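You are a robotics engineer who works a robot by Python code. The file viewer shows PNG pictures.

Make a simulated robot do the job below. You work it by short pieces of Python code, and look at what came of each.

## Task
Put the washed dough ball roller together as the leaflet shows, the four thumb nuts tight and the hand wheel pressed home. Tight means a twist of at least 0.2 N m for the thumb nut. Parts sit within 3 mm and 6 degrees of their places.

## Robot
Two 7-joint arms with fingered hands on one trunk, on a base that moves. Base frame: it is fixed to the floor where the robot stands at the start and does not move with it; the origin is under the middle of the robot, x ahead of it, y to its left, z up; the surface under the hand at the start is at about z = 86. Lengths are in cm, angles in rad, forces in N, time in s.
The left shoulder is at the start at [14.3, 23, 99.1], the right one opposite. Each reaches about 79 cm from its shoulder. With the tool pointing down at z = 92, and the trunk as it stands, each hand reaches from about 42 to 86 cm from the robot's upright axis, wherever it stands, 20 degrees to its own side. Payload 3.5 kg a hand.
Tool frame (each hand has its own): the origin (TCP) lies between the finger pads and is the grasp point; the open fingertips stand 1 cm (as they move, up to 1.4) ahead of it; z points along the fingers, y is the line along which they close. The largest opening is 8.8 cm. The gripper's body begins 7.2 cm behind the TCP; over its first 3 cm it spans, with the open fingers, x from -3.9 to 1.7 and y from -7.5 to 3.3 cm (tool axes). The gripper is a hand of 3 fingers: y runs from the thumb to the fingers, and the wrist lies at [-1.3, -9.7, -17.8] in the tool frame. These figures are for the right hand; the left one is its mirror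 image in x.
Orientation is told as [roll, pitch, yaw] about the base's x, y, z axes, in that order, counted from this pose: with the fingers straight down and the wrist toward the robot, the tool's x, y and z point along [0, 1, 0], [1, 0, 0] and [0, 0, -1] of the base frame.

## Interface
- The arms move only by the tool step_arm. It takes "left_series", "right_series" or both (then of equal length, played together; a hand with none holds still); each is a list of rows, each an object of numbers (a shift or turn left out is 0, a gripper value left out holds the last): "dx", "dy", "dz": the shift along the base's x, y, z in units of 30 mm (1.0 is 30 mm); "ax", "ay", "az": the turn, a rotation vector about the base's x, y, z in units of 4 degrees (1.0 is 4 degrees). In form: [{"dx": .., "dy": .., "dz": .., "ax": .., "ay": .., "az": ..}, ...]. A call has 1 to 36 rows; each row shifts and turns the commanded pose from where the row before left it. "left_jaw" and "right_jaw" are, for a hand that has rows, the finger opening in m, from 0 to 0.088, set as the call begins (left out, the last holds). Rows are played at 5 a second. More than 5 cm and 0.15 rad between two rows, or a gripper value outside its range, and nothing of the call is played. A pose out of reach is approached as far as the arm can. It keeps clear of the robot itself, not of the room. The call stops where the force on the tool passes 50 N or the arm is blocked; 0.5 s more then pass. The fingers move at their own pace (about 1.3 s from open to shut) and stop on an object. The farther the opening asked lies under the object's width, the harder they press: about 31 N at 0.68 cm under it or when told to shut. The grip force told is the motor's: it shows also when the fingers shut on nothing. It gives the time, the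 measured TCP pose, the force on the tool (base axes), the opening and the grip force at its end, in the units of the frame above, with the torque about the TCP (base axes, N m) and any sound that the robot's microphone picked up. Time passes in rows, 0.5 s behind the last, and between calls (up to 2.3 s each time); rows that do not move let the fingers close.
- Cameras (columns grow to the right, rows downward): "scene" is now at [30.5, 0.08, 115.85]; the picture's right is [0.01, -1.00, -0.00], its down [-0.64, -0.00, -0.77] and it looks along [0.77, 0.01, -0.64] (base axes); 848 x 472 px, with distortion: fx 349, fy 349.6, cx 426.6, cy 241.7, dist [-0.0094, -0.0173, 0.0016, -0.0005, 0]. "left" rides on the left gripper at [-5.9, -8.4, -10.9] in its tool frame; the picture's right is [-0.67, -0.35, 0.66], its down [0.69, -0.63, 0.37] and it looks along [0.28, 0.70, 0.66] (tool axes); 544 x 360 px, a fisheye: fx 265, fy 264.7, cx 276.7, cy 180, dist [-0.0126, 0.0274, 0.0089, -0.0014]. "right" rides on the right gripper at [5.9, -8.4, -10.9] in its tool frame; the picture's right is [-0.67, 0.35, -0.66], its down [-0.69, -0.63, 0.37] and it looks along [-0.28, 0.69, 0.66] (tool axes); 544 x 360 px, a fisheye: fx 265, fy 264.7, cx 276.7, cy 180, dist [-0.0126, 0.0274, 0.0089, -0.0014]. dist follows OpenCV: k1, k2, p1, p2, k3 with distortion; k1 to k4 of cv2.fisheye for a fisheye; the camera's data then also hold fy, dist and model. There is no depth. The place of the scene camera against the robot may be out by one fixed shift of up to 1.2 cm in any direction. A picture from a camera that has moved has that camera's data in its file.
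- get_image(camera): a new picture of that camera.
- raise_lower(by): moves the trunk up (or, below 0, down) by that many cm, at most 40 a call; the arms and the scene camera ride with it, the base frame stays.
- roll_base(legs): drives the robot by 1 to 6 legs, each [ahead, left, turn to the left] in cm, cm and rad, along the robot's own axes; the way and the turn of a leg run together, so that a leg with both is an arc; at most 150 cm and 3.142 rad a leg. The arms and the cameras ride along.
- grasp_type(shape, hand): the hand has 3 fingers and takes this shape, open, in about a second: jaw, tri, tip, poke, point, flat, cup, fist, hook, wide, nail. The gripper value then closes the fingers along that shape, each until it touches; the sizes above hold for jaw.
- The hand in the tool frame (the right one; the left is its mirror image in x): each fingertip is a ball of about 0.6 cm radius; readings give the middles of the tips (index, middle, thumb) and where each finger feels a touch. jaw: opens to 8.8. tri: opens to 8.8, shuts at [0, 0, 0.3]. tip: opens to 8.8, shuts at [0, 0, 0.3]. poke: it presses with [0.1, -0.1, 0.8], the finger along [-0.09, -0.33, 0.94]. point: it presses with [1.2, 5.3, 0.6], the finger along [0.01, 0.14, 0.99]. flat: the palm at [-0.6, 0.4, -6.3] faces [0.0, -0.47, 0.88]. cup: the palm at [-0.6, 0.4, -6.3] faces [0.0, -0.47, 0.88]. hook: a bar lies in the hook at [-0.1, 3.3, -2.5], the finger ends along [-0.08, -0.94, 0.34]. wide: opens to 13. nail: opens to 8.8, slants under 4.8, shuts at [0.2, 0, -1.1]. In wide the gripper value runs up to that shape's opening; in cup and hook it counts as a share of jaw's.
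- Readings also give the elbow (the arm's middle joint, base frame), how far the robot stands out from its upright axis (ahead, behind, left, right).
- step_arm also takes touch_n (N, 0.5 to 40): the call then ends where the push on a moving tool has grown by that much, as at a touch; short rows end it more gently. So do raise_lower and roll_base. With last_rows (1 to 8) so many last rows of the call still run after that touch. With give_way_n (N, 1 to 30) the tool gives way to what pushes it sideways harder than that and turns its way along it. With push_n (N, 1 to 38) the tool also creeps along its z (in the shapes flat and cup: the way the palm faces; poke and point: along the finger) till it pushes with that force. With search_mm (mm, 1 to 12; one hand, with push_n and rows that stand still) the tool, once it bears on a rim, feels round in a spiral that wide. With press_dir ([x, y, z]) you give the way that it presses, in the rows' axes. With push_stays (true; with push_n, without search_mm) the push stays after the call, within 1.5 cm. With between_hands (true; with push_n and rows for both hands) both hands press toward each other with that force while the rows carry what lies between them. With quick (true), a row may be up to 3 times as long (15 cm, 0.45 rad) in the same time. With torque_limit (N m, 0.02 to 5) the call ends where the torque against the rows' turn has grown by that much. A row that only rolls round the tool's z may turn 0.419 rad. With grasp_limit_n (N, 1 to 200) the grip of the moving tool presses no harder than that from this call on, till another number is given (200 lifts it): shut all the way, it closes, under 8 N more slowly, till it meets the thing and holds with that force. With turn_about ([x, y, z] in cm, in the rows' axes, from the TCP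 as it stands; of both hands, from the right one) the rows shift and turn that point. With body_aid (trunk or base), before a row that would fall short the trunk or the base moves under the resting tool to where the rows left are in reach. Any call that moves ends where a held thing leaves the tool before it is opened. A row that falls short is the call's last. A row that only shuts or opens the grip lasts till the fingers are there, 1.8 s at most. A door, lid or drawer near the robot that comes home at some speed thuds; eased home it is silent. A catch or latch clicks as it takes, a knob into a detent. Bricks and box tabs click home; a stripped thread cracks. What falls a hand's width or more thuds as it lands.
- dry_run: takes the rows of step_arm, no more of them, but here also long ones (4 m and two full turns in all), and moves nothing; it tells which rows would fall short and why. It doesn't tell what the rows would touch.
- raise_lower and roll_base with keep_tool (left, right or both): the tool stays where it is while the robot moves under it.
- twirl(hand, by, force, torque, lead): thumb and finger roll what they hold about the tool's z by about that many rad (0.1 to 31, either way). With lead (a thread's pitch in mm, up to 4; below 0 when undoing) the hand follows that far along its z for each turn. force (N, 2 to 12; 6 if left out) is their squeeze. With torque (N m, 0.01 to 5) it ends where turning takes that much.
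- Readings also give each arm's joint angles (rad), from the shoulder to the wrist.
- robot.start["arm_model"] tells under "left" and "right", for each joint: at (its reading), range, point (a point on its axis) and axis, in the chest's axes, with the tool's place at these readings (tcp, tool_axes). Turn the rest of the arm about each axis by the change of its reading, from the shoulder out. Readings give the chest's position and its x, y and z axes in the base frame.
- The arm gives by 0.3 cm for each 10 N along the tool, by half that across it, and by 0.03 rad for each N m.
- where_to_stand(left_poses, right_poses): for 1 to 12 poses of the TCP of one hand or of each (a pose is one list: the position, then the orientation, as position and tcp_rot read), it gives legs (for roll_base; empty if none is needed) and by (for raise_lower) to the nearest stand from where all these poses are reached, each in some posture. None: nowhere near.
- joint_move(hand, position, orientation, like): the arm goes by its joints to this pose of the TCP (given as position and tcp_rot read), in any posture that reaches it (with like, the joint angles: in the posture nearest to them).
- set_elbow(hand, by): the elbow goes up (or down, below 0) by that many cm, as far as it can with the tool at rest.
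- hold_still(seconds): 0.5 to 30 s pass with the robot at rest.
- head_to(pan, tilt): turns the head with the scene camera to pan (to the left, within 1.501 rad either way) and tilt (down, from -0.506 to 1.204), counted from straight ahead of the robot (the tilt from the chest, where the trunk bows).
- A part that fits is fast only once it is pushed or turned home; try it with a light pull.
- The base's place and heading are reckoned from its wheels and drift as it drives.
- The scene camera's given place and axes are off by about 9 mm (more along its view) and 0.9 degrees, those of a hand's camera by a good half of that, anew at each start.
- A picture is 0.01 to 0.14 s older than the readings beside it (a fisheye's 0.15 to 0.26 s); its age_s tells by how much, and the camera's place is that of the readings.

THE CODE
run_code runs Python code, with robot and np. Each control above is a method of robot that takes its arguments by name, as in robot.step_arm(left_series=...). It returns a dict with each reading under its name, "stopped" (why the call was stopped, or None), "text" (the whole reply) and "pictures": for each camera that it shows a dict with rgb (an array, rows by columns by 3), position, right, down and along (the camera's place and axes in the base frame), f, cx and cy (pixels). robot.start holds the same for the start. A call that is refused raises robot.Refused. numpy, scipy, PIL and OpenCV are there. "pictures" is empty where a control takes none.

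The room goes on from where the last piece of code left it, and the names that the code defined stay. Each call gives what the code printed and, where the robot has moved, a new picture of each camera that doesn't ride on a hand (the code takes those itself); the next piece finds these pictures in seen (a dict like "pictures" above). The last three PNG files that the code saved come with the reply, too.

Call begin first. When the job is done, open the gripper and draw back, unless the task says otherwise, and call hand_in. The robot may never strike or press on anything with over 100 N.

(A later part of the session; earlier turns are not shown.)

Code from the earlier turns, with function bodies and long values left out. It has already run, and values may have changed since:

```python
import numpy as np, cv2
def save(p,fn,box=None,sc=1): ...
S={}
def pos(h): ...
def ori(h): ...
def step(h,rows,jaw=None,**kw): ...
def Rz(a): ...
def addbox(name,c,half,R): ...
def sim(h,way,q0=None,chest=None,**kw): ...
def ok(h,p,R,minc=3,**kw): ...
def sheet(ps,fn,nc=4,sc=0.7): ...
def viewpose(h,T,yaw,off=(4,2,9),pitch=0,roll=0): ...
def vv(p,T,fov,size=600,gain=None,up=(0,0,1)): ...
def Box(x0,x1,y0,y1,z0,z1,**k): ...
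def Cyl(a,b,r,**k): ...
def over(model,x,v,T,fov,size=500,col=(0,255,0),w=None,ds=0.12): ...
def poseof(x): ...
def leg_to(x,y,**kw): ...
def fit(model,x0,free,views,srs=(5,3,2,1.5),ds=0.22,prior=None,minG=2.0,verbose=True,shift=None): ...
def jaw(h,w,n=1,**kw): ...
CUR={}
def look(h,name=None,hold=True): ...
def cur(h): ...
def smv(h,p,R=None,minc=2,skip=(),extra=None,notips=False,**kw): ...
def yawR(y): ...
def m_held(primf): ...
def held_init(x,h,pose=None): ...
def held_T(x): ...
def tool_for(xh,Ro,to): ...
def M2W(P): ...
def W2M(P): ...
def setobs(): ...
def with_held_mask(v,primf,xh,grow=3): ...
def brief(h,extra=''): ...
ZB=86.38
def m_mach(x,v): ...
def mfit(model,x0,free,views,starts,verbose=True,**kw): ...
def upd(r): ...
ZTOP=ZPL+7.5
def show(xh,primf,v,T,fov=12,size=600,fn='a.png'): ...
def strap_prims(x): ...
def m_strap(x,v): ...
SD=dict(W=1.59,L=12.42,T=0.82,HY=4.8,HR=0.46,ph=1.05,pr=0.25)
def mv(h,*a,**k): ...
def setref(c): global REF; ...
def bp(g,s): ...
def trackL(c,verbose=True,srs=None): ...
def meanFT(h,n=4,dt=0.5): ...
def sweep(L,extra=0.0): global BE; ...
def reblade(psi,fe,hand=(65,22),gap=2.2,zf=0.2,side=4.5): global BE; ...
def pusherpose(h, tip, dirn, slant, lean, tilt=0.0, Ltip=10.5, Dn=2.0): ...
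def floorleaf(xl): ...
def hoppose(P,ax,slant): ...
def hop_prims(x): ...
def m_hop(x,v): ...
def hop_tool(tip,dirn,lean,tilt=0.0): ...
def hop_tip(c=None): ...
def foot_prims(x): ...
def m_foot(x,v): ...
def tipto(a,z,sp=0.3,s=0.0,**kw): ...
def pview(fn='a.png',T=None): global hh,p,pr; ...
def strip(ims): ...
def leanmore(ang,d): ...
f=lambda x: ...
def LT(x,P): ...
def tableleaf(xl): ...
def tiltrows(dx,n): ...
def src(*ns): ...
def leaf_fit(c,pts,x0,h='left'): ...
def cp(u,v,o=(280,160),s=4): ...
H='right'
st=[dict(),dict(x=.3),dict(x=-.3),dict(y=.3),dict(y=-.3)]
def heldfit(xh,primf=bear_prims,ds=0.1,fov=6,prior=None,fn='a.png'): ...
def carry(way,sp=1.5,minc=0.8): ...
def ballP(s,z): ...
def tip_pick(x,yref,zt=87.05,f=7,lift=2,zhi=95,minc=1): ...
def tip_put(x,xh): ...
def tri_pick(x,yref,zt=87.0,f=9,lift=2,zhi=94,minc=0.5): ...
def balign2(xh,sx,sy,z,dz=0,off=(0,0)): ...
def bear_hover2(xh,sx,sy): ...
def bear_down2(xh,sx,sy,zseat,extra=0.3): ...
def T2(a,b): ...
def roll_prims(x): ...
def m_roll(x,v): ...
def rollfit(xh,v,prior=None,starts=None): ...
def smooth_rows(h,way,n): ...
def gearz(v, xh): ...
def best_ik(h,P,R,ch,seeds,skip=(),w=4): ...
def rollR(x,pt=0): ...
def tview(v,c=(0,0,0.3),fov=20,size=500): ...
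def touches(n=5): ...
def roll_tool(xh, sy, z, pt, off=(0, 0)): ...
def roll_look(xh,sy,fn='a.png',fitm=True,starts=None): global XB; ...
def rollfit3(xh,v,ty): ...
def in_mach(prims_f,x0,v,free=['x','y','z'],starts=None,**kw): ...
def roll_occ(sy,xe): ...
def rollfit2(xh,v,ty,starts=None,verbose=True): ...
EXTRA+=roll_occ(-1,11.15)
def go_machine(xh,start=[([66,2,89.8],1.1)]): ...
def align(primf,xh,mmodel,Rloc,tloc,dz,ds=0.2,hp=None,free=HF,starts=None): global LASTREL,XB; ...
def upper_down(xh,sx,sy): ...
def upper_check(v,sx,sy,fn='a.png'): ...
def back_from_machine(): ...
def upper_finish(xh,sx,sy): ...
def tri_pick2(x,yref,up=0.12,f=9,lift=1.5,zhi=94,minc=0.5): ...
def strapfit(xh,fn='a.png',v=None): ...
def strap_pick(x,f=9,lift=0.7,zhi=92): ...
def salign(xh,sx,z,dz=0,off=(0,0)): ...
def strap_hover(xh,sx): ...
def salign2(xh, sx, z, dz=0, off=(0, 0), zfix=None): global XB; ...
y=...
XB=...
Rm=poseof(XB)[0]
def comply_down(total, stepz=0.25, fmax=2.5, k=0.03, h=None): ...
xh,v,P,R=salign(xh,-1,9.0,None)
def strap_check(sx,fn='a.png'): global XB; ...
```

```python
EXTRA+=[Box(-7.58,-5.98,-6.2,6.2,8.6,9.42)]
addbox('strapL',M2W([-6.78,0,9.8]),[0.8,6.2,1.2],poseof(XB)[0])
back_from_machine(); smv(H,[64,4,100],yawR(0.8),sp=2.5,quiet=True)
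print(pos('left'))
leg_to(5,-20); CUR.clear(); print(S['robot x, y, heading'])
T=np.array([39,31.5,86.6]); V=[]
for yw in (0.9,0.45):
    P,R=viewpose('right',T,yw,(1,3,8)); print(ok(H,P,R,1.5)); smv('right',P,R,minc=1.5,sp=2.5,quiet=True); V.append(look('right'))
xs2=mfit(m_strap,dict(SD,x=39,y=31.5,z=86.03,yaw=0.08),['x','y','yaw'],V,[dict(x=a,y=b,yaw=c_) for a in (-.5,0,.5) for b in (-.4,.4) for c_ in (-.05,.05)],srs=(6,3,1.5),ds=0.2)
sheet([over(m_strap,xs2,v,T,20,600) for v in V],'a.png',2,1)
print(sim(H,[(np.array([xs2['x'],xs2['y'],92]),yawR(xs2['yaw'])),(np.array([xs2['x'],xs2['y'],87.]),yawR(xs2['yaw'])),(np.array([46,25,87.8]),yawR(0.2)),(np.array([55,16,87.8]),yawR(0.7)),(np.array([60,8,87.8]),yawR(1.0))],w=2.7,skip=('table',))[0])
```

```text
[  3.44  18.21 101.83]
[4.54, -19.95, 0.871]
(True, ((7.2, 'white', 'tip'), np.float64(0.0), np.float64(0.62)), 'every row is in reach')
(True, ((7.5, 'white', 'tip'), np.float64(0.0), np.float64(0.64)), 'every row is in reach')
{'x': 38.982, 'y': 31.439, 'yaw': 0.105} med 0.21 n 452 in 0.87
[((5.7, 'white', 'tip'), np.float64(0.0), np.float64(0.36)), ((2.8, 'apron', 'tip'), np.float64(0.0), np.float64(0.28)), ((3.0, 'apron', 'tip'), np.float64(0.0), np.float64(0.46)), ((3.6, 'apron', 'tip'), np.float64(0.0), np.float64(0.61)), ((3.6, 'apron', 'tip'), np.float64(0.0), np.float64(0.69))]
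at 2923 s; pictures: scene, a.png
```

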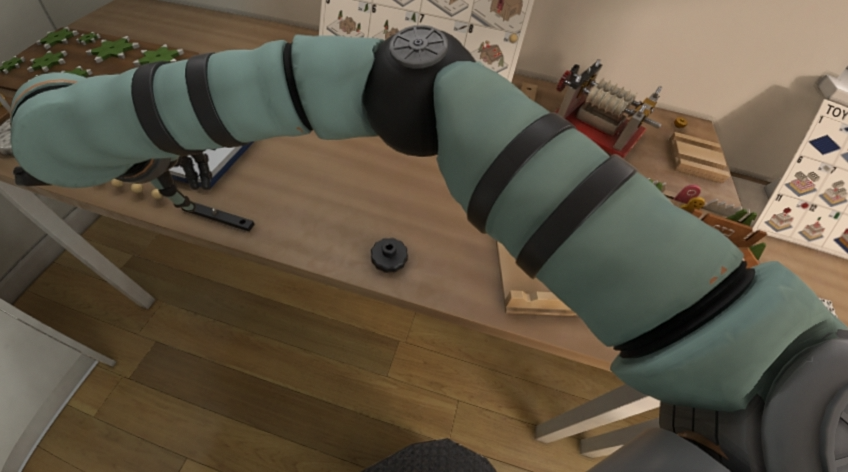

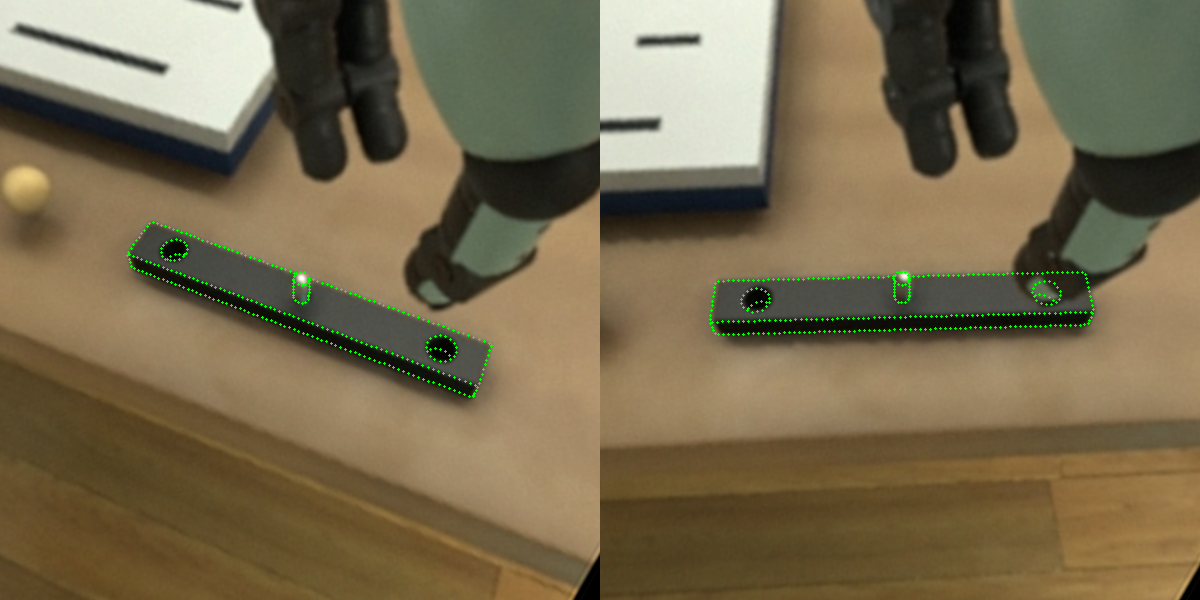

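```python
xh,v=strap_pick(xs2)
carry([([41.5,26,87.8],0.15),([47,21,87.8],0.4),([55,14,87.8],0.8),([62,6,87.8],1.1)],sp=1.2,minc=0.5)
xh,v=strapfit(xh,None)
r=mv(H,d=[0,0,-1.2],sp=0.1,touch_n=2); Rh,th=held_T(xh); Ro=ori(H)@Rh; to=pos(H)+ori(H)@th
jaw(H,2.7,n=3); CUR.pop(H,None); mv(H,d=[0,0,5],sp=0.7,quiet=True)
v=look(H); xs2=mfit(m_strap,dict(xs2,x=to[0],y=to[1],yaw=np.arctan2(Ro[1,0],Ro[0,0])),['x','y','yaw'],[v],st,srs=(5,2.5,1.5),ds=0.15); save(over(m_strap,xs2,v,to,18,600),'a.png')
```

```text
{'x': 38.975, 'y': 31.417, 'yaw': 0.104} med 0.24 n 213 in 0.70
 r p [39.13, 31.23, 87.03] r [0.002, -0.005, 0.102] F [0.5, -0.9, 1.1] T [-0.02, -0.02, 0.0] w 2.53 g 0.1 STOP: stopped in row 8 (right hand): the force on the tool changed by as much as was asked
 r p [39.13, 31.25, 87.0] r [0.001, -0.003, 0.099] F [0.5, -0.7, -0.5] T [-0.01, -0.04, -0.03] w 1.18 g 9.1 
   tips [[0.79, 1.25, 0.34], [-0.69, 1.24, 0.29], [0.05, -1.15, 0.12]]
[[0.72, 0.81, 0.42], [-0.73, 0.79, 0.3], [0.03, -0.74, 0.2]] [-0.03, 0.16, 0.45]
{'tx': 0.074, 'ty': -0.13, 'tz': 0.894, 'a': 0.051, 'b': 0.02, 'c': -0.056} med 0.18 n 162 in 0.79
[-0.09, 0.18, -0.19] 8.7 1.03 [[0.84, 1.2, 0.43], [-0.69, 1.24, 0.29], [-0.02, -1.22, 0.26]] [[0.77, 0.88, 0.34], [-0.73, 0.78, 0.32], [0.09, -0.74, 0.2]]
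{'tx': 0.144, 'ty': -0.193, 'tz': 1.037, 'a': 0.048, 'b': 0.035, 'c': -0.011} med 0.24 n 173 in 0.82
[0.34, 0.07, -0.05] 9.5 1.03 [[0.78, 1.25, 0.51], [-0.69, 1.24, 0.29], [0.12, -1.18, 0.26]] [[0.87, 0.9, 0.32], [-0.76, 0.84, 0.3], [0.0, -0.76, 0.2]]
 r p [61.95, 5.87, 87.17] r [0.003, 0.003, 1.101] F [-0.3, 0.6, -0.6] T [0.0, 0.01, 0.01] w 1.08 g 9.2 STOP: stopped in row 9 (right hand): the force on the tool changed by as much as was asked
{'x': 61.908, 'y': 6.05, 'yaw': 1.119} med 0.24 n 314 in 0.86
at 2951 s; pictures: scene, a.png
```

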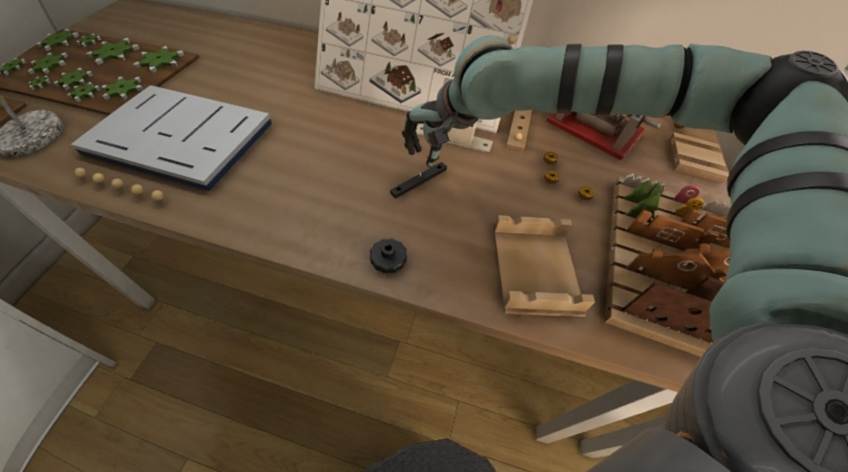

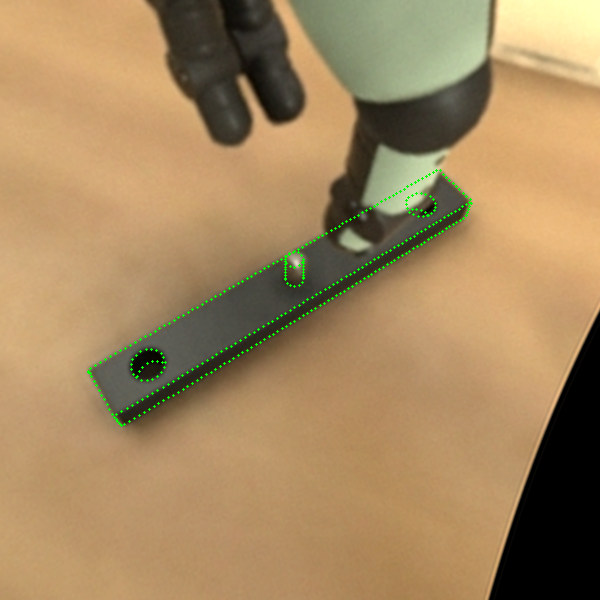

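```python
mv(H,d=[0,0,4],sp=1.5,quiet=True)
T=np.array([44.3,3.3,87.5]); VW=[]
for yw,pt in ((1.7,0),(0.9,0),(1.3,0.6)):
    P,R=viewpose('right',T,yw,(3.5,3,7),pitch=pt); o=ok(H,P,R,1.5); print(o)
    if o[0]: smv('right',P,R,minc=1.5,sp=2.5,quiet=True); VW.append(look('right'))
sheet([vv(v,T,10,600) for v in VW],'a.png',len(VW),1)
```

```text
(True, ((7.8, 'table', 'tip'), np.float64(0.0), np.float64(0.27)), 'every row is in reach')
(False, ((-5.1, 'rack', 'fore'), np.float64(0.3), np.float64(0.03)), 'every row is in reach')
(True, ((5.5, 'table', 'tip'), np.float64(0.0), np.float64(0.3)), 'every row is in reach')
at 2957 s; pictures: scene, a.png
```

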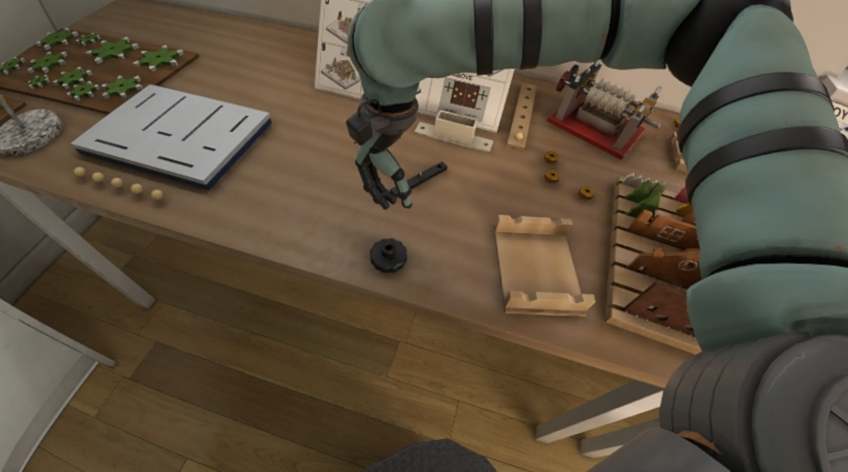

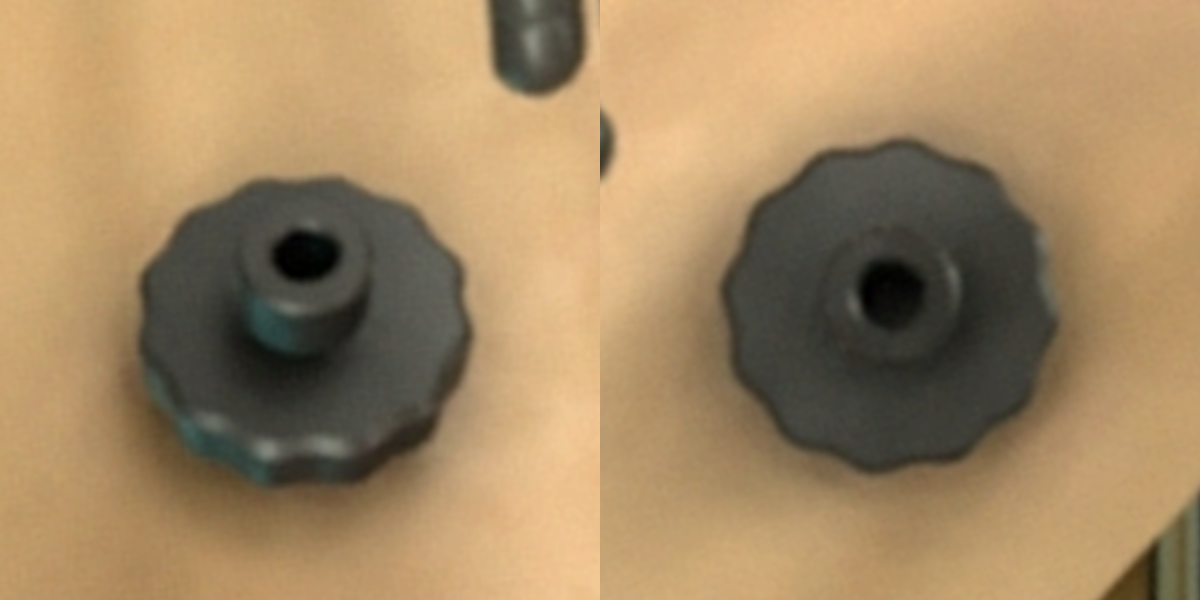

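```python
def wheel_prims(x): return [Cyl([0,0,0],[0,0,x['T']],x['R']),Cyl([0,0,x['T']-0.01],[0,0,x['Hh']],x['rh'],nocap=(0,)),Cyl([0,0,0.5],[0,0,x['Hh']+.001],x['rb'],neg=True,nocap=(0,))]
def m_wheel(x,v): return (wheel_prims(x),)+poseof(x)
xw=dict(x=44.3,y=3.3,z=86.03,yaw=0.,T=1.3,R=2.75,Hh=2.8,rh=1.0,rb=0.5)
xw=mfit(m_wheel,xw,['x','y','T','R','Hh','rh','rb'],VW,st,srs=(6,3,2),ds=0.1,prior=dict(T=.3,R=.3,Hh=.4,rh=.2,rb=.1))
sheet([over(m_wheel,xw,v,T,10,500) for v in VW],'a.png',len(VW),1)
smv(H,[50,8,101],yawR(1.1),sp=2.5,quiet=True)
leg_to(20.3,-30); CUR.clear(); print(S['robot x, y, heading'],pos(H))
```

```text
{'x': 44.384, 'y': 3.429, 'T': 1.018, 'R': 2.841, 'Hh': 2.579, 'rh': 1.11, 'rb': 0.519} med 0.46 n 605 in 0.62
[20.38, -30.02, 0.866] [ 66.06  -2.82 100.72]
at 2960 s; pictures: scene, a.png
```

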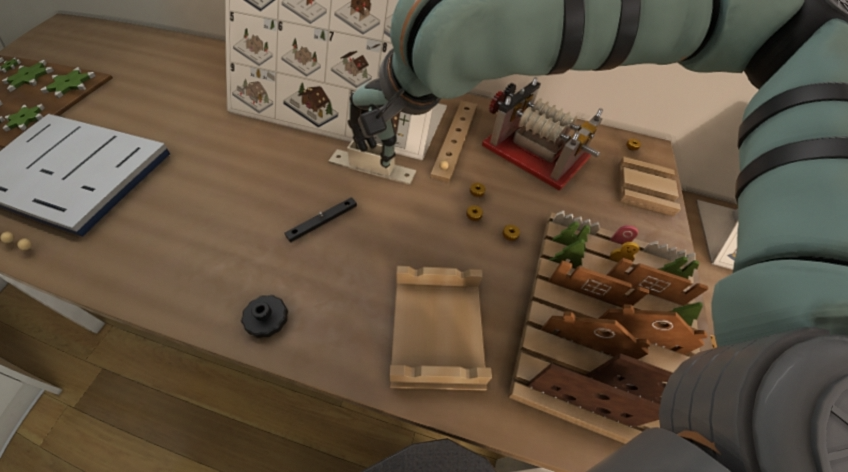

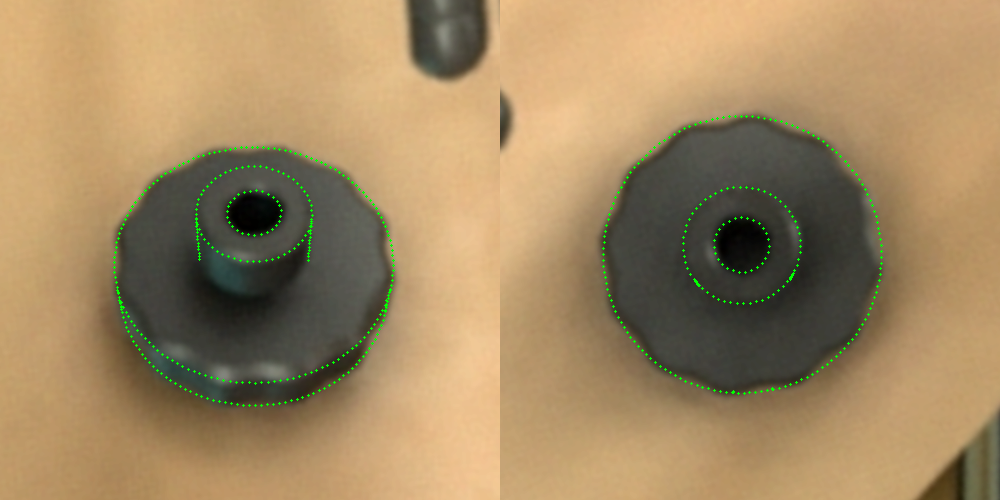

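```python
upd(robot.grasp_type(shape='nail',hand=H))
ims=[]
for w in (3.6,2.6,1.6):
    jaw(H,w,n=5); print(w,S['right_fingertips'],S['right_gripper_width'])
    c=look('scene'); v=look(H); ims+= [vv(v,v['tcp'],8,400),vv(c,v['tcp'],12,400)]
sheet(ims,'a.png',2,1)
print(S['text'])
```

```text
3.6 [[0.05, 2.44, -1.05], [-0.82, -0.25, -3.99], [-0.03, -2.46, -1.15]] 3.67
2.6 [[0.21, 1.91, -1.19], [-0.9, -0.28, -3.9], [0.15, -1.89, -1.14]] 2.55
1.6 [[0.18, 1.38, -1.01], [-0.72, -0.26, -3.99], [0.24, -1.57, -1.06]] 1.63
time_s: 2970.1
left_position: [3.62, 18.14, 101.91]
left_tcp_rot: [0.005, 0.006, 0.965]
left_ft_force: [-0.1, 0.2, 0.0]
left_mean force: [0.27, 0.25, -0.38]
left_ft_torque: [0.0, 0.02, 0.02]
left_gripper_width: 3.36
left_gripper_force: 0.1
left_shape: tri
left_fingertips: [[-0.73, 2.24, 0.37], [0.69, 2.37, 0.35], [0.08, -2.48, 0.2]]
left_joint angles: [-1.157, 1.129, 1.471, 2.482, 1.936, -1.283, 0.77]
left_elbow: [-24.96, -7.32, 115.84]
right_position: [65.44, -2.45, 100.82]
right_tcp_rot: [-0.001, 0.003, 1.097]
right_ft_force: [-0.1, 0.0, -0.7]
right_mean force: [0.05, 0.13, -0.11]
right_ft_torque: [0.02, 0.01, 0.04]
right_gripper_width: 1.63
right_gripper_force: 0.1
right_shape: nail
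right_fingertips: [[0.18, 1.38, -1.01], [-0.72, -0.26, -3.99], [0.24, -1.57, -1.06]]
right_joint angles: [1.824, 1.325, -1.473, 2.135, 1.592, -1.271, 1.484]
right_elbow: [72.45, -38.41, 122.23]
trunk travel left (down, up): [-20.2, 25.3]
robot x, y, heading: [20.37, -30.02, 0.866]
stands out: [55.3, 26.2, 55.7, 51.9]
chest position: [21.71, -28.34, 112.27]
chest axes: [[0.6391, 0.75, -0.1706], [-0.7612, 0.6485, -0.0006], [0.1102, 0.1302, 0.9853]]
head pan, tilt: [-0.452, 0.799]
at 2970 s; pictures: scene, a.png
```

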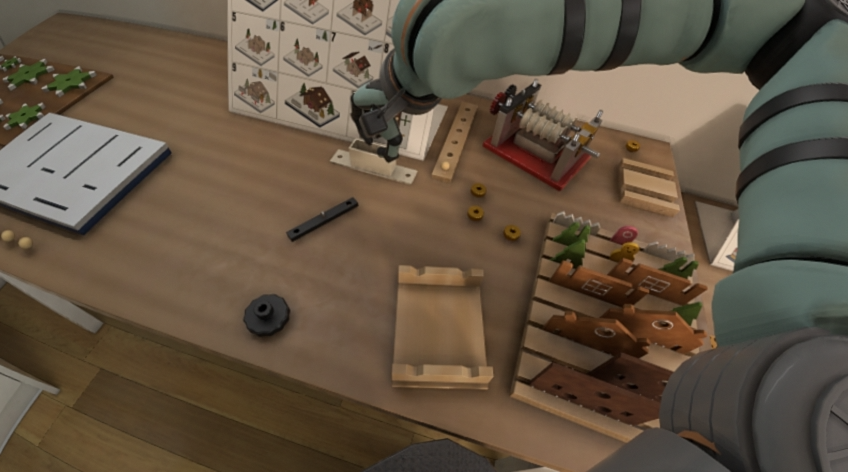

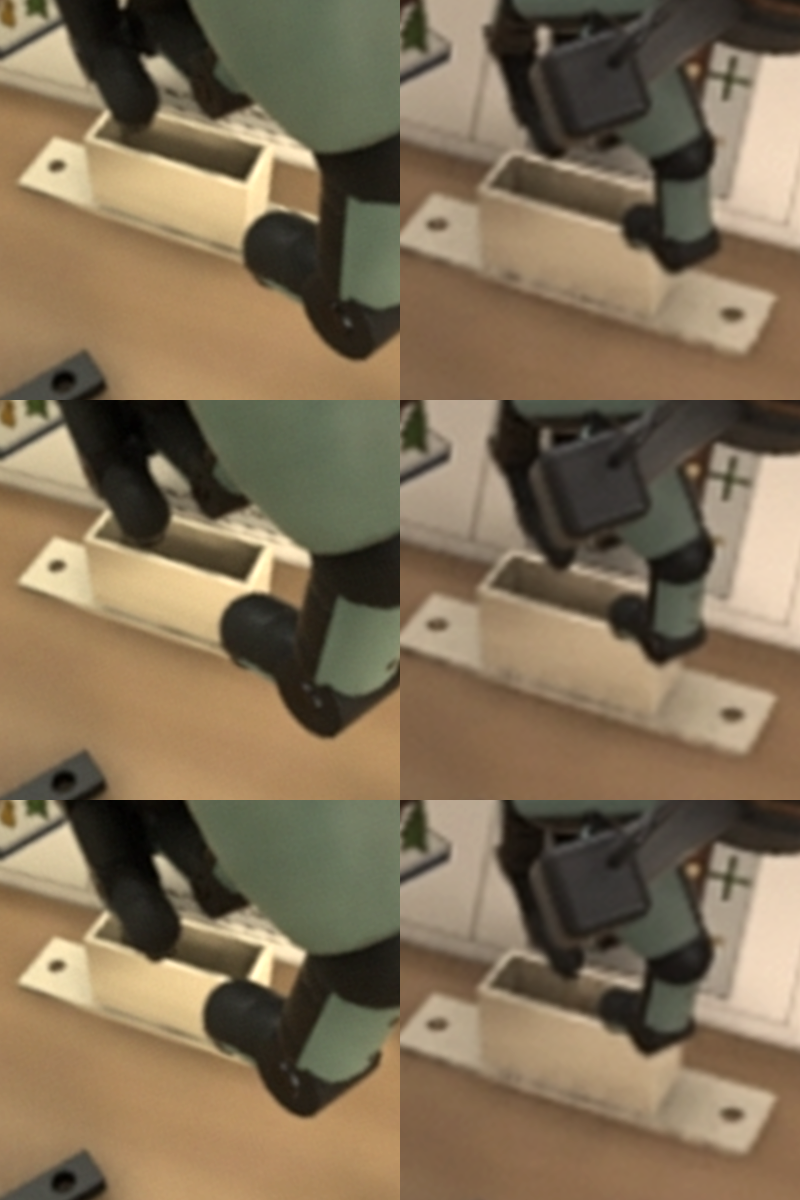

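```python
jaw(H,2.7,n=4)
R=yawR(xs2['yaw']); smv(H,[xs2['x'],xs2['y'],94],R,sp=2,quiet=True); smv(H,[xs2['x'],xs2['y'],89],R,sp=1,quiet=True,minc=0)
v=look(H); xs2=mfit(m_strap,xs2,['x','y','yaw'],[v],st,srs=(5,2.5,1.5),ds=0.15)
R=yawR(xs2['yaw']); P=np.array([xs2['x'],xs2['y'],86.03+0.6+0.5])-R@[0.17,0,-1.12]
mv(H,P+[0,0,1.2],R,quiet=True); r=mv(H,P,R,sp=0.3,touch_n=3,quiet=True); assert not r['stopped']
r=mv(H,P-[0,0,0.9],R,sp=0.06,touch_n=2.0); CUR.pop(H,None); print(S.get('right_touch'))
xh=held_init(xs2,H)
r=step(H,[{}]*6,jaw=0,grasp_limit_n=6,push_n=2); CUR.pop(H,None); brief(H); print(S.get('right_touch'),S['right_fingertips'])
mv(H,d=[0,0,0.9],sp=0.2,quiet=True)
xh,v=strapfit(xh)
```

```text
{'x': 61.809, 'y': 6.032, 'yaw': 1.114} med 0.28 n 215 in 0.76
 r p [62.11, 5.78, 85.62] r [-0.003, 0.0, 1.122] F [-0.1, 0.3, 0.8] T [0.02, 0.0, -0.02] w 2.69 g 0.1 STOP: stopped in row 11 (right hand): the force on the tool changed by as much as was asked
[[0.38, 1.65, -0.44], None, None]
 r p [61.97, 5.67, 85.51] r [-0.003, 0.0, 1.122] F [0.5, -0.4, 1.2] T [0.0, 0.01, -0.01] w 1.21 g 5.9 
[[0.04, 0.62, -0.84], None, [0.24, -1.01, -1.16]] [[0.34, 1.0, -1.06], [-0.74, -0.24, -4.87], [0.15, -1.46, -1.22]]
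{'tx': 0.246, 'ty': -0.126, 'tz': -0.394, 'a': -0.007, 'b': -0.013, 'c': 0.005} med 0.14 n 137 in 0.91
[-0.04, 0.11, -0.03] 6.0 1.16 [[0.34, 0.93, -0.99], [-0.74, -0.24, -4.87], [0.15, -1.46, -1.22]] [[0.2, 0.54, -0.93], None, [0.21, -0.98, -1.03]]
at 2984 s; pictures: scene, a.png
```

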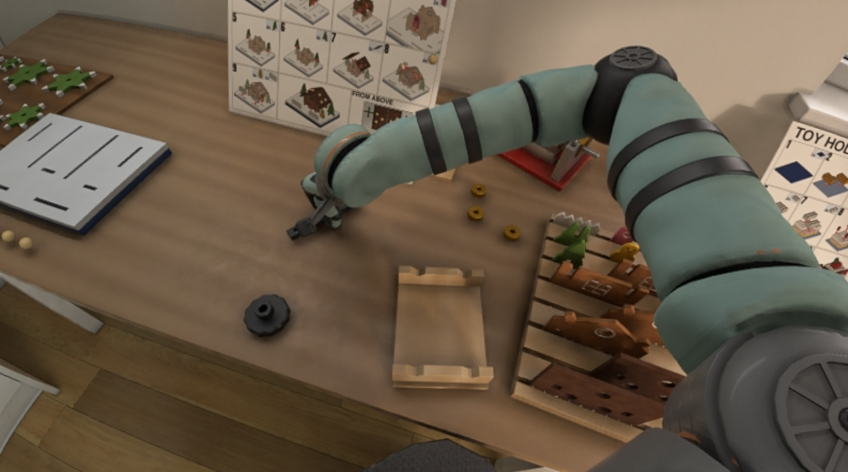

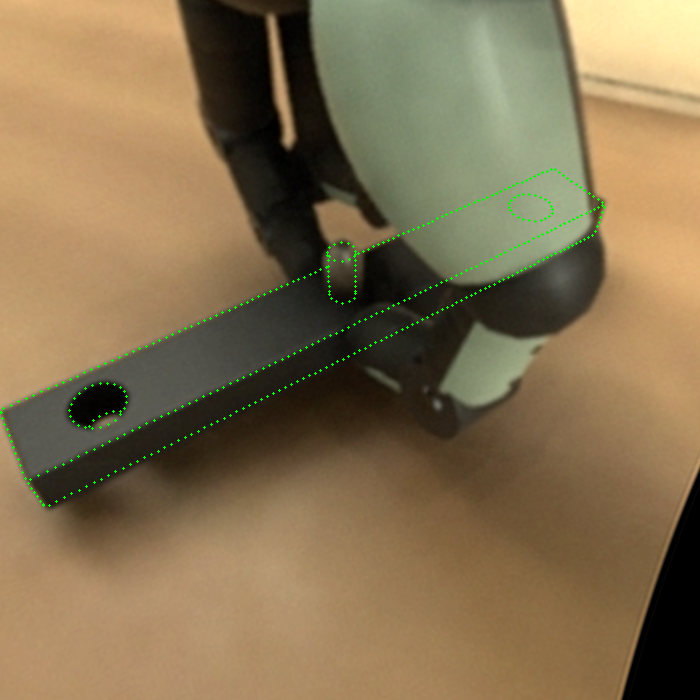

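```python
rows,Pe,Re=smooth_rows(H,[(np.array([66,-3,88.5]),1.2),(np.array([74,-14,88.7]),1.27),(np.array([81.3,-21,88.3]),1.27)],30)
print(sim(H,[(np.array([66,-3,88.5]),yawR(1.2)),(np.array([74,-14,88.7]),yawR(1.27)),(np.array([81.3,-21,88.3]),yawR(1.27)),(np.array([81.3,-21,85.6]),yawR(1.27))],w=2,skip=('table',))[0])
c=look('scene'); save(vv(c,[77,-27,89],26,700),'b.png')
```

```text
[((2.9, 'apron', 'tip'), np.float64(0.0), np.float64(0.41)), ((4.3, 'apron', 'tip'), np.float64(0.0), np.float64(0.37)), ((1.1, 'rack', 'cam'), np.float64(0.0), np.float64(0.42)), ((-0.3, 'rack', 'cam'), np.float64(0.0), np.float64(0.6))]
at 2985 s; pictures: scene, b.png
```

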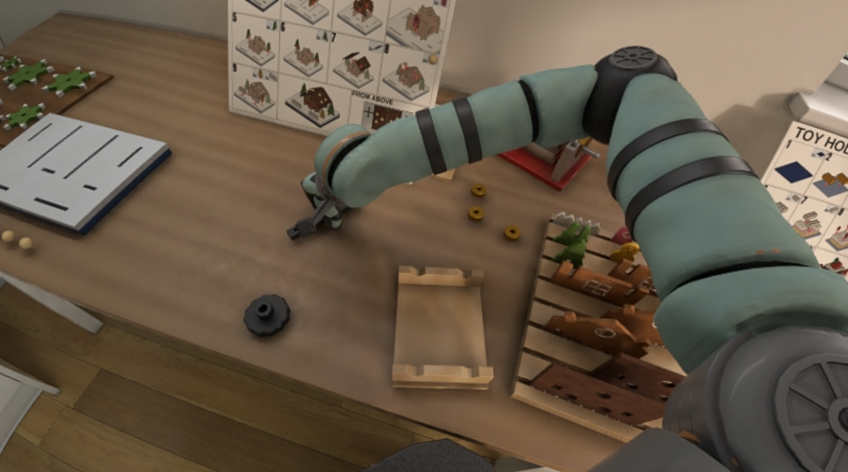

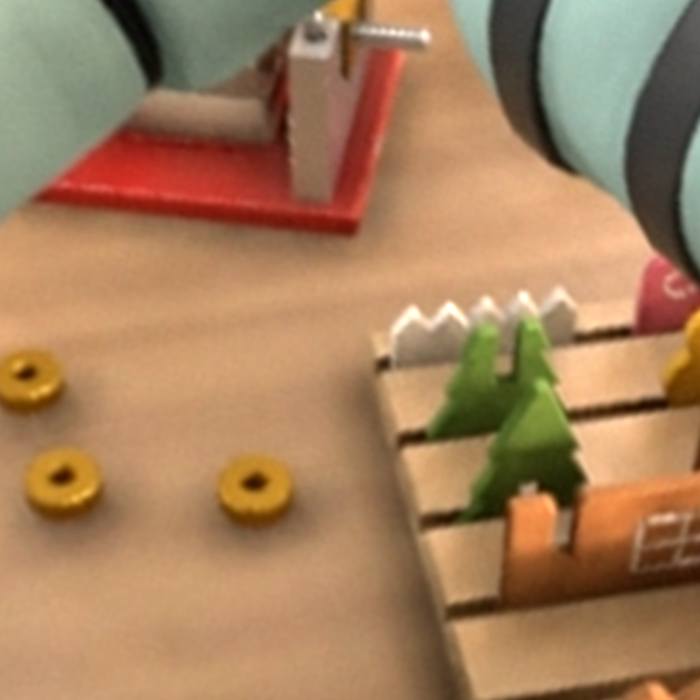

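```python
rows,Pe,Re=smooth_rows(H,[(np.array([66,-3,88.5]),1.1),(np.array([74,-13,88.7]),1.05),(np.array([81.3,-20.9,88.2]),1.05)],32)
t=robot.dry_run(right_series=rows)['text'].split('\n')[0]; print(t); assert t.startswith('every')
r=step(H,rows); CUR.pop(H,None); brief(H)
xh,v=strapfit(xh,None); save(over(m_held(strap_prims),xh,v,v['tcp']-[0,0,0.7],26,800),'a.png')
```

```text
every row is in reach
 r p [81.18, -21.02, 88.17] r [0.007, 0.001, 1.052] F [1.3, -0.9, -0.7] T [-0.05, 0.01, -0.01] w 1.15 g 6.5 
{'tx': 0.229, 'ty': -0.388, 'tz': -0.643, 'a': 0.057, 'b': 0.031, 'c': -0.038} med 0.26 n 170 in 0.86
[-0.07, -0.14, -0.11] 5.7 1.15 [[0.34, 0.93, -0.99], [-0.74, -0.24, -4.87], [0.15, -1.46, -1.22]] [[0.25, 0.58, -1.03], None, [0.22, -1.01, -1.05]]
at 2993 s; pictures: scene, a.png
```

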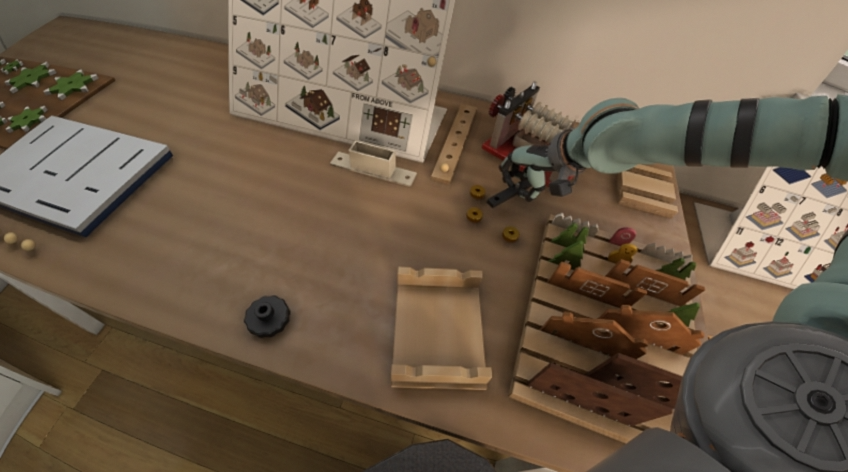

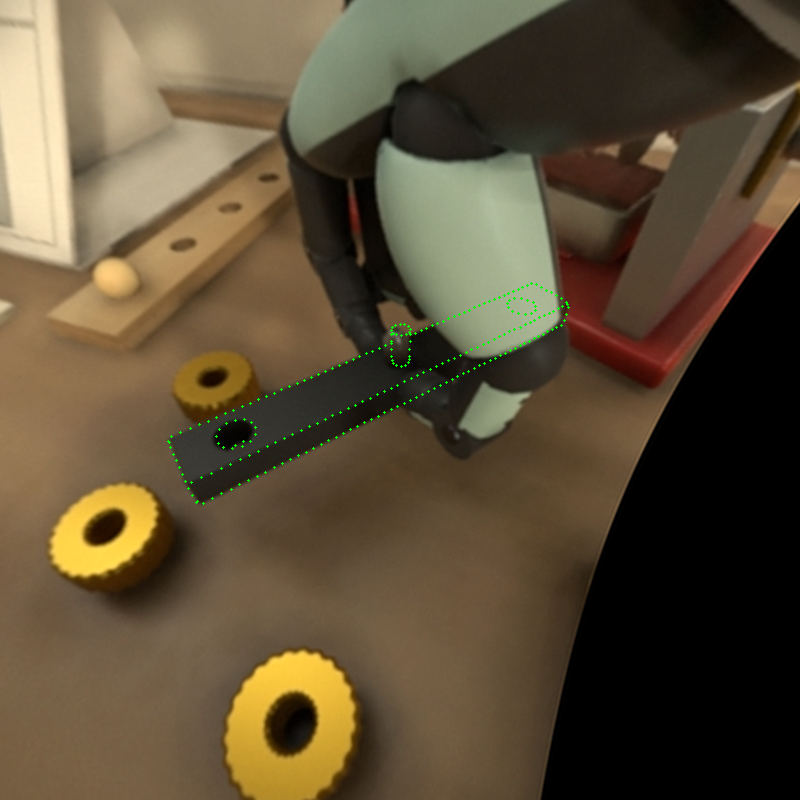

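```python
r=mv(H,d=[0,0,-2.0],sp=0.3,touch_n=2,quiet=True); assert not r['stopped']
r=mv(H,d=[0,0,-1.2],sp=0.08,touch_n=2); Rh,th=held_T(xh); Ro=ori(H)@Rh; to=pos(H)+ori(H)@[0.23,-0.2,-0.45]
jaw(H,2.8,n=3); CUR.pop(H,None); mv(H,d=[0,0,6],sp=0.7,quiet=True)
upd(robot.grasp_type(shape='tri',hand=H)); jaw(H,2.7,n=3)
v=look(H); xs2=mfit(m_strap,dict(xs2,x=to[0],y=to[1],yaw=1.05),['x','y','yaw'],[v],st,srs=(5,2.5,1.5),ds=0.15); save(over(m_strap,xs2,v,to,18,600),'b.png')
xh,v=strap_pick(xs2,f=7,zhi=91)
```

```text
r p [81.14, -20.92, 85.59] r [0.007, 0.001, 1.052] F [0.4, 0.1, -0.1] T [-0.01, -0.01, -0.05] w 1.13 g 6.1 STOP: stopped in row 8 (right hand): the force on the tool changed by as much as was asked
{'x': 80.91, 'y': -20.847, 'yaw': 1.021} med 0.25 n 299 in 0.89
{'x': 80.793, 'y': -20.93, 'yaw': 1.023} med 0.31 n 236 in 0.81
 r p [81.0, -20.92, 86.98] r [0.004, -0.003, 1.023] F [1.0, -1.1, 2.1] T [-0.06, 0.03, 0.01] w 2.71 g 0.1 STOP: stopped in row 7 (right hand): the force on the tool changed by as much as was asked
 r p [80.83, -21.01, 86.99] r [0.004, -0.003, 1.023] F [-0.8, -0.5, 2.6] T [-0.05, 0.03, 0.02] w 1.21 g 7.4 
   tips [[0.86, 0.99, 0.36], [-0.84, 1.01, 0.31], [0.02, -1.5, 0.16]]
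[[0.77, 0.64, 0.45], [-0.82, 0.64, 0.3], [0.01, -1.22, 0.3]] [-0.34, -0.77, 2.52]
{'tx': -0.024, 'ty': -0.355, 'tz': 0.852, 'a': 0.055, 'b': 0.046, 'c': -0.056} med 0.23 n 171 in 0.87
[0.02, -0.15, 0.14] 7.2 1.15 [[0.86, 0.99, 0.36], [-0.82, 0.96, 0.29], [-0.02, -1.42, 0.3]] [[0.81, 0.6, 0.29], [-0.79, 0.53, 0.32], [-0.08, -1.04, 0.17]]
at 3014 s; pictures: scene, b.png, a.png
```

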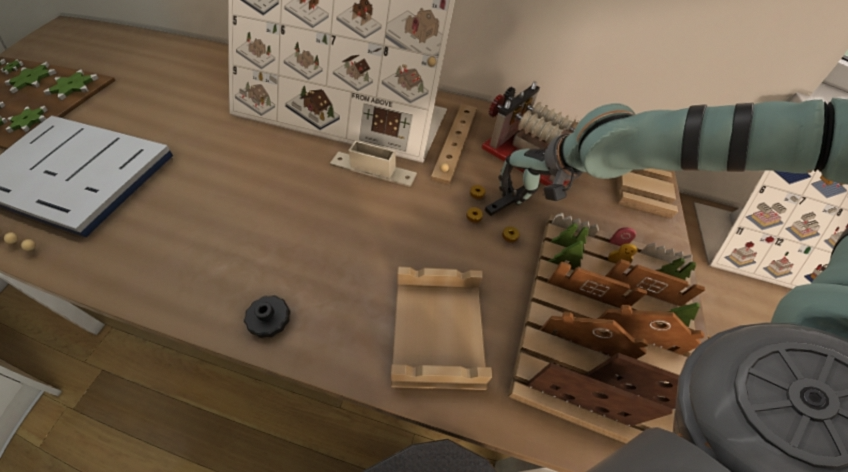

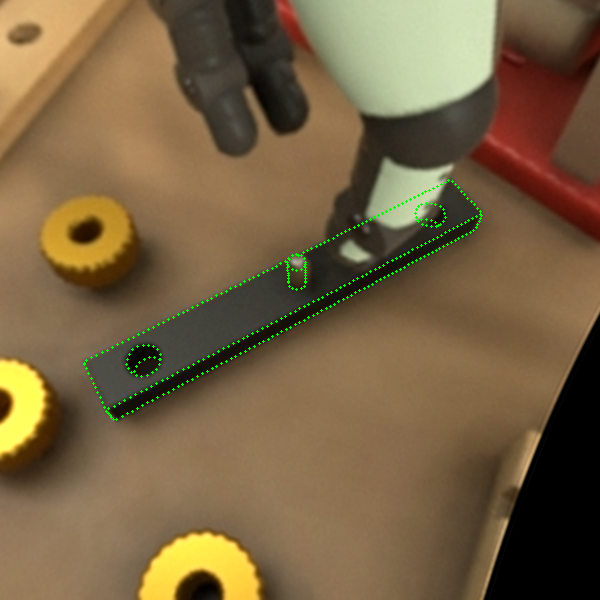

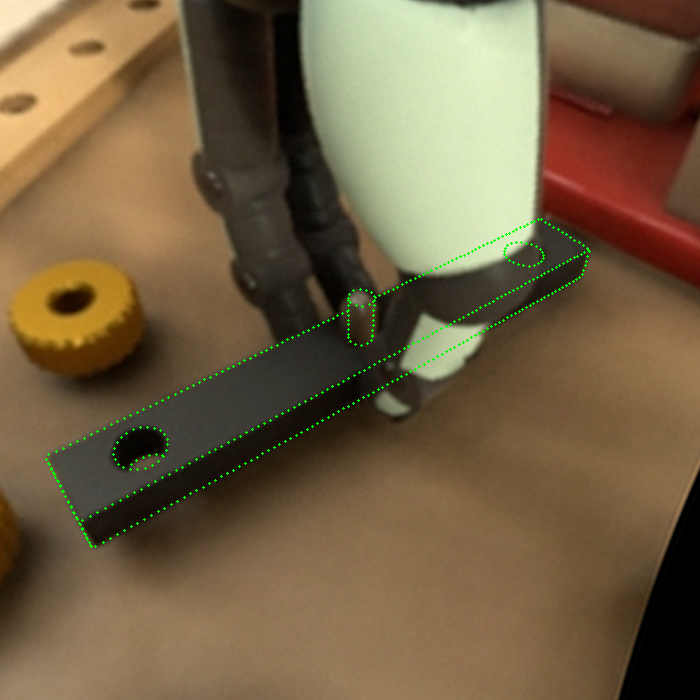

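```python
xh.update(ty=xh['ty']+0.07,tz=xh['tz']+0.09)
P,R=tool_for(xh,poseof(XB)[0]@Rz(np.pi),M2W([6.78,0,13.0]))
p0=cur(H)[0]
way=[(p0+[0,0,5],cur(H)[1]),(np.array([82,-22,100.5]),R),(P,R)]
print(sim(H,way,w=2)[0])
rows,Pe,Re=smooth_rows(H,way,34)
t=robot.dry_run(right_series=rows)['text'].split('\n')[0]; print(t); assert t.startswith('every')
r=step(H,rows); CUR.pop(H,None); brief(H)
v=look(H); XB=mfit(m_mach,dict(XB,z=ZB),['x','y','z','yaw'],[with_held_mask(v,strap_prims,xh)],st,srs=(6,3,1.5),prior=dict(z=0.04,yaw=0.004)); setobs()
y,v=salign2(xh,1,12)
show(y,strap_prims,v,M2W([6.78,0,10.5]),16,900)
```

```text
[((3.0, 'rack', 'cam'), np.float64(0.0), np.float64(0.45)), ((5.8, 'rack3', 'tip'), np.float64(0.0), np.float64(0.46)), ((2.2, 'stud1-1', 'tip'), np.float64(0.0), np.float64(0.32))]
every row is in reach
 r p [94.11, -28.14, 100.24] r [-0.037, -0.056, 1.215] F [0.7, 0.5, 0.6] T [0.0, 0.0, -0.02] w 1.01 g 7.5 
{'x': 95.786, 'y': -22.059, 'z': 86.405, 'yaw': -1.872} med 0.35 n 836 in 0.71
touch ty -0.24 tz contact [0.35 0.27 0.31] | fit [0.001, -0.426, 0.829, 0.053, 0.029, -0.063] in 0.90 {'tx': 0.012, 'ty': 0.035, 'tz': 0.047, 'a': 0.013, 'b': 0.009, 'c': 0.006}
at 3023 s; pictures: scene, a.png
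```

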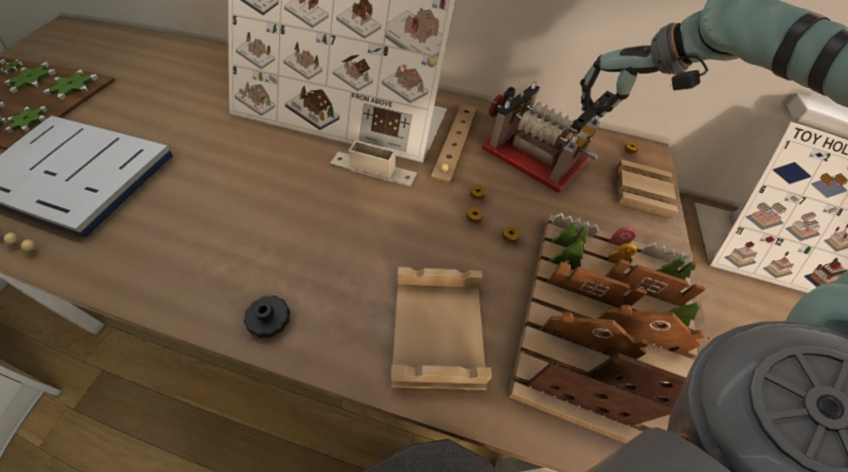

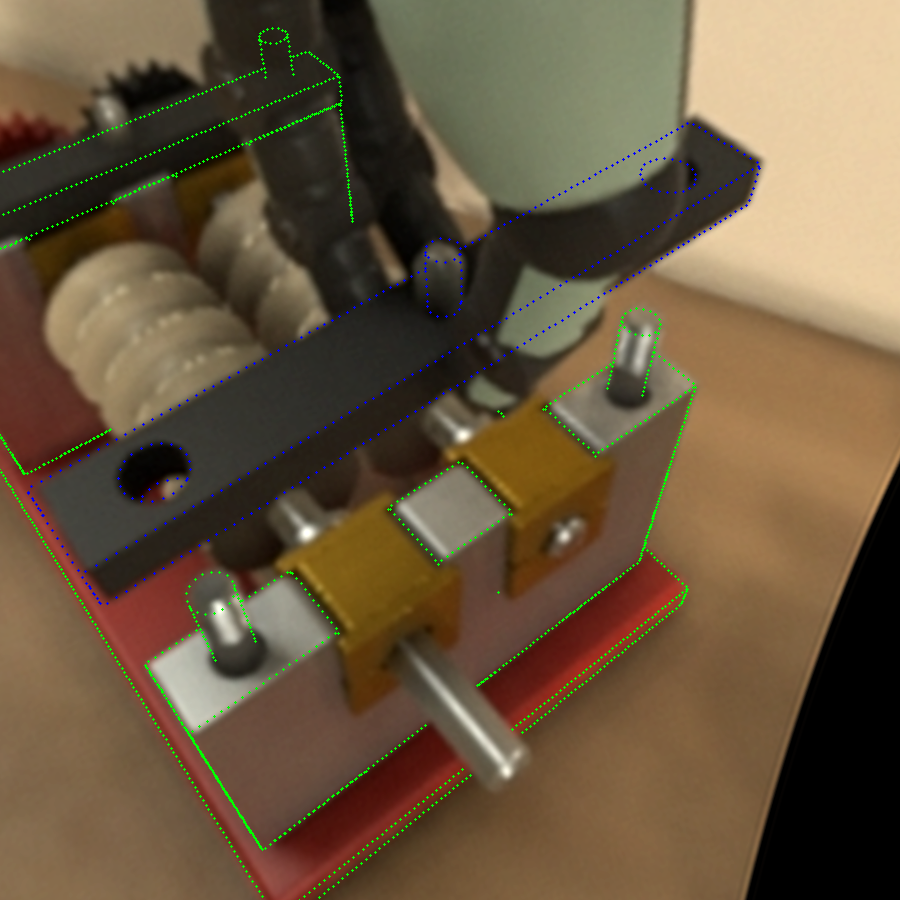

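```python
xh=dict(y,ty=-0.32,tz=0.96,tx=-0.04)
P,R=tool_for(xh,poseof(XB)[0]@Rz(np.pi),M2W([6.78,0,11.9])); mv(H,P,R,sp=0.25,asp=0.02,quiet=True)
y,v=salign2(xh,1,12); XB=fit(m_mach,dict(XB,z=ZB),['x','y','z','yaw'],[with_held_mask(v,strap_prims,y)],srs=(4,2,1.5),prior=dict(z=0.03,yaw=0.002))
k=(-0.3-y['ty']); xh=dict(y,ty=-0.3,tz=y['tz']+k*1.25,tx=y['tx']-0.3*k)
P,R=tool_for(xh,poseof(XB)[0]@Rz(np.pi),M2W([6.78,0,11.3])); mv(H,P,R,sp=0.15,asp=0.02); meanFT(H,1)
Rm=poseof(XB)[0]
comply_down(1.4,stepz=0.2,fmax=1.2)
xh,v,P,R=salign(xh,1,9.0,None); show(xh,strap_prims,v,M2W([6.78,0,10]),16,900)
```

```text
touch ty -0.20 tz contact [0.38 0.29 0.31] | fit [-0.013, -0.413, 0.856, 0.052, 0.031, -0.054] in 0.85 {'tx': 0.01, 'ty': 0.037, 'tz': 0.05, 'a': 0.012, 'b': 0.009, 'c': 0.006}
{'x': 95.773, 'y': -22.067, 'z': 86.397, 'yaw': -1.872} med 0.35 n 819 in 0.70 
 r p [93.71, -28.52, 98.72] r [-0.028, -0.058, 1.218] F [0.1, 0.9, 0.0] T [0.03, -0.02, -0.02] w 0.99 g 7.3 
[ 6.47  0.02 12.28] [-0.3 -0.4  0. ] 
[ 6.73 -0.07 11.86] [ 0.1  0.2 -0.8] 
[ 6.57 -0.07 11.68] [ 0.1 -0.1 -0.2] 
[ 6.59  0.09 11.44] [-0.2 -0.1 -0.4] 
[ 6.6   0.08 11.39] [ 0.3  0.  -0.1] 
[ 6.66  0.07 11.11] [-0.3  0.4 -0.5] 
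[ 6.53  0.03 10.89] [-0.1  0.  -0.4] 
held [-0.046, -0.341, 0.98, 0.042, 0.039, -0.061] in 0.78 n 168 | base [95.767, -22.025, 86.424, -1.872] in 0.77 n 701 F [-0.3, 0.16, -0.47]
  in machine frame [6.82 0.02 9.85] [-0.01  0.01  0.01]
   holes [ 6.87 -4.78  9.87] [6.77 4.82 9.83]
at 3039 s; pictures: scene, a.png
```

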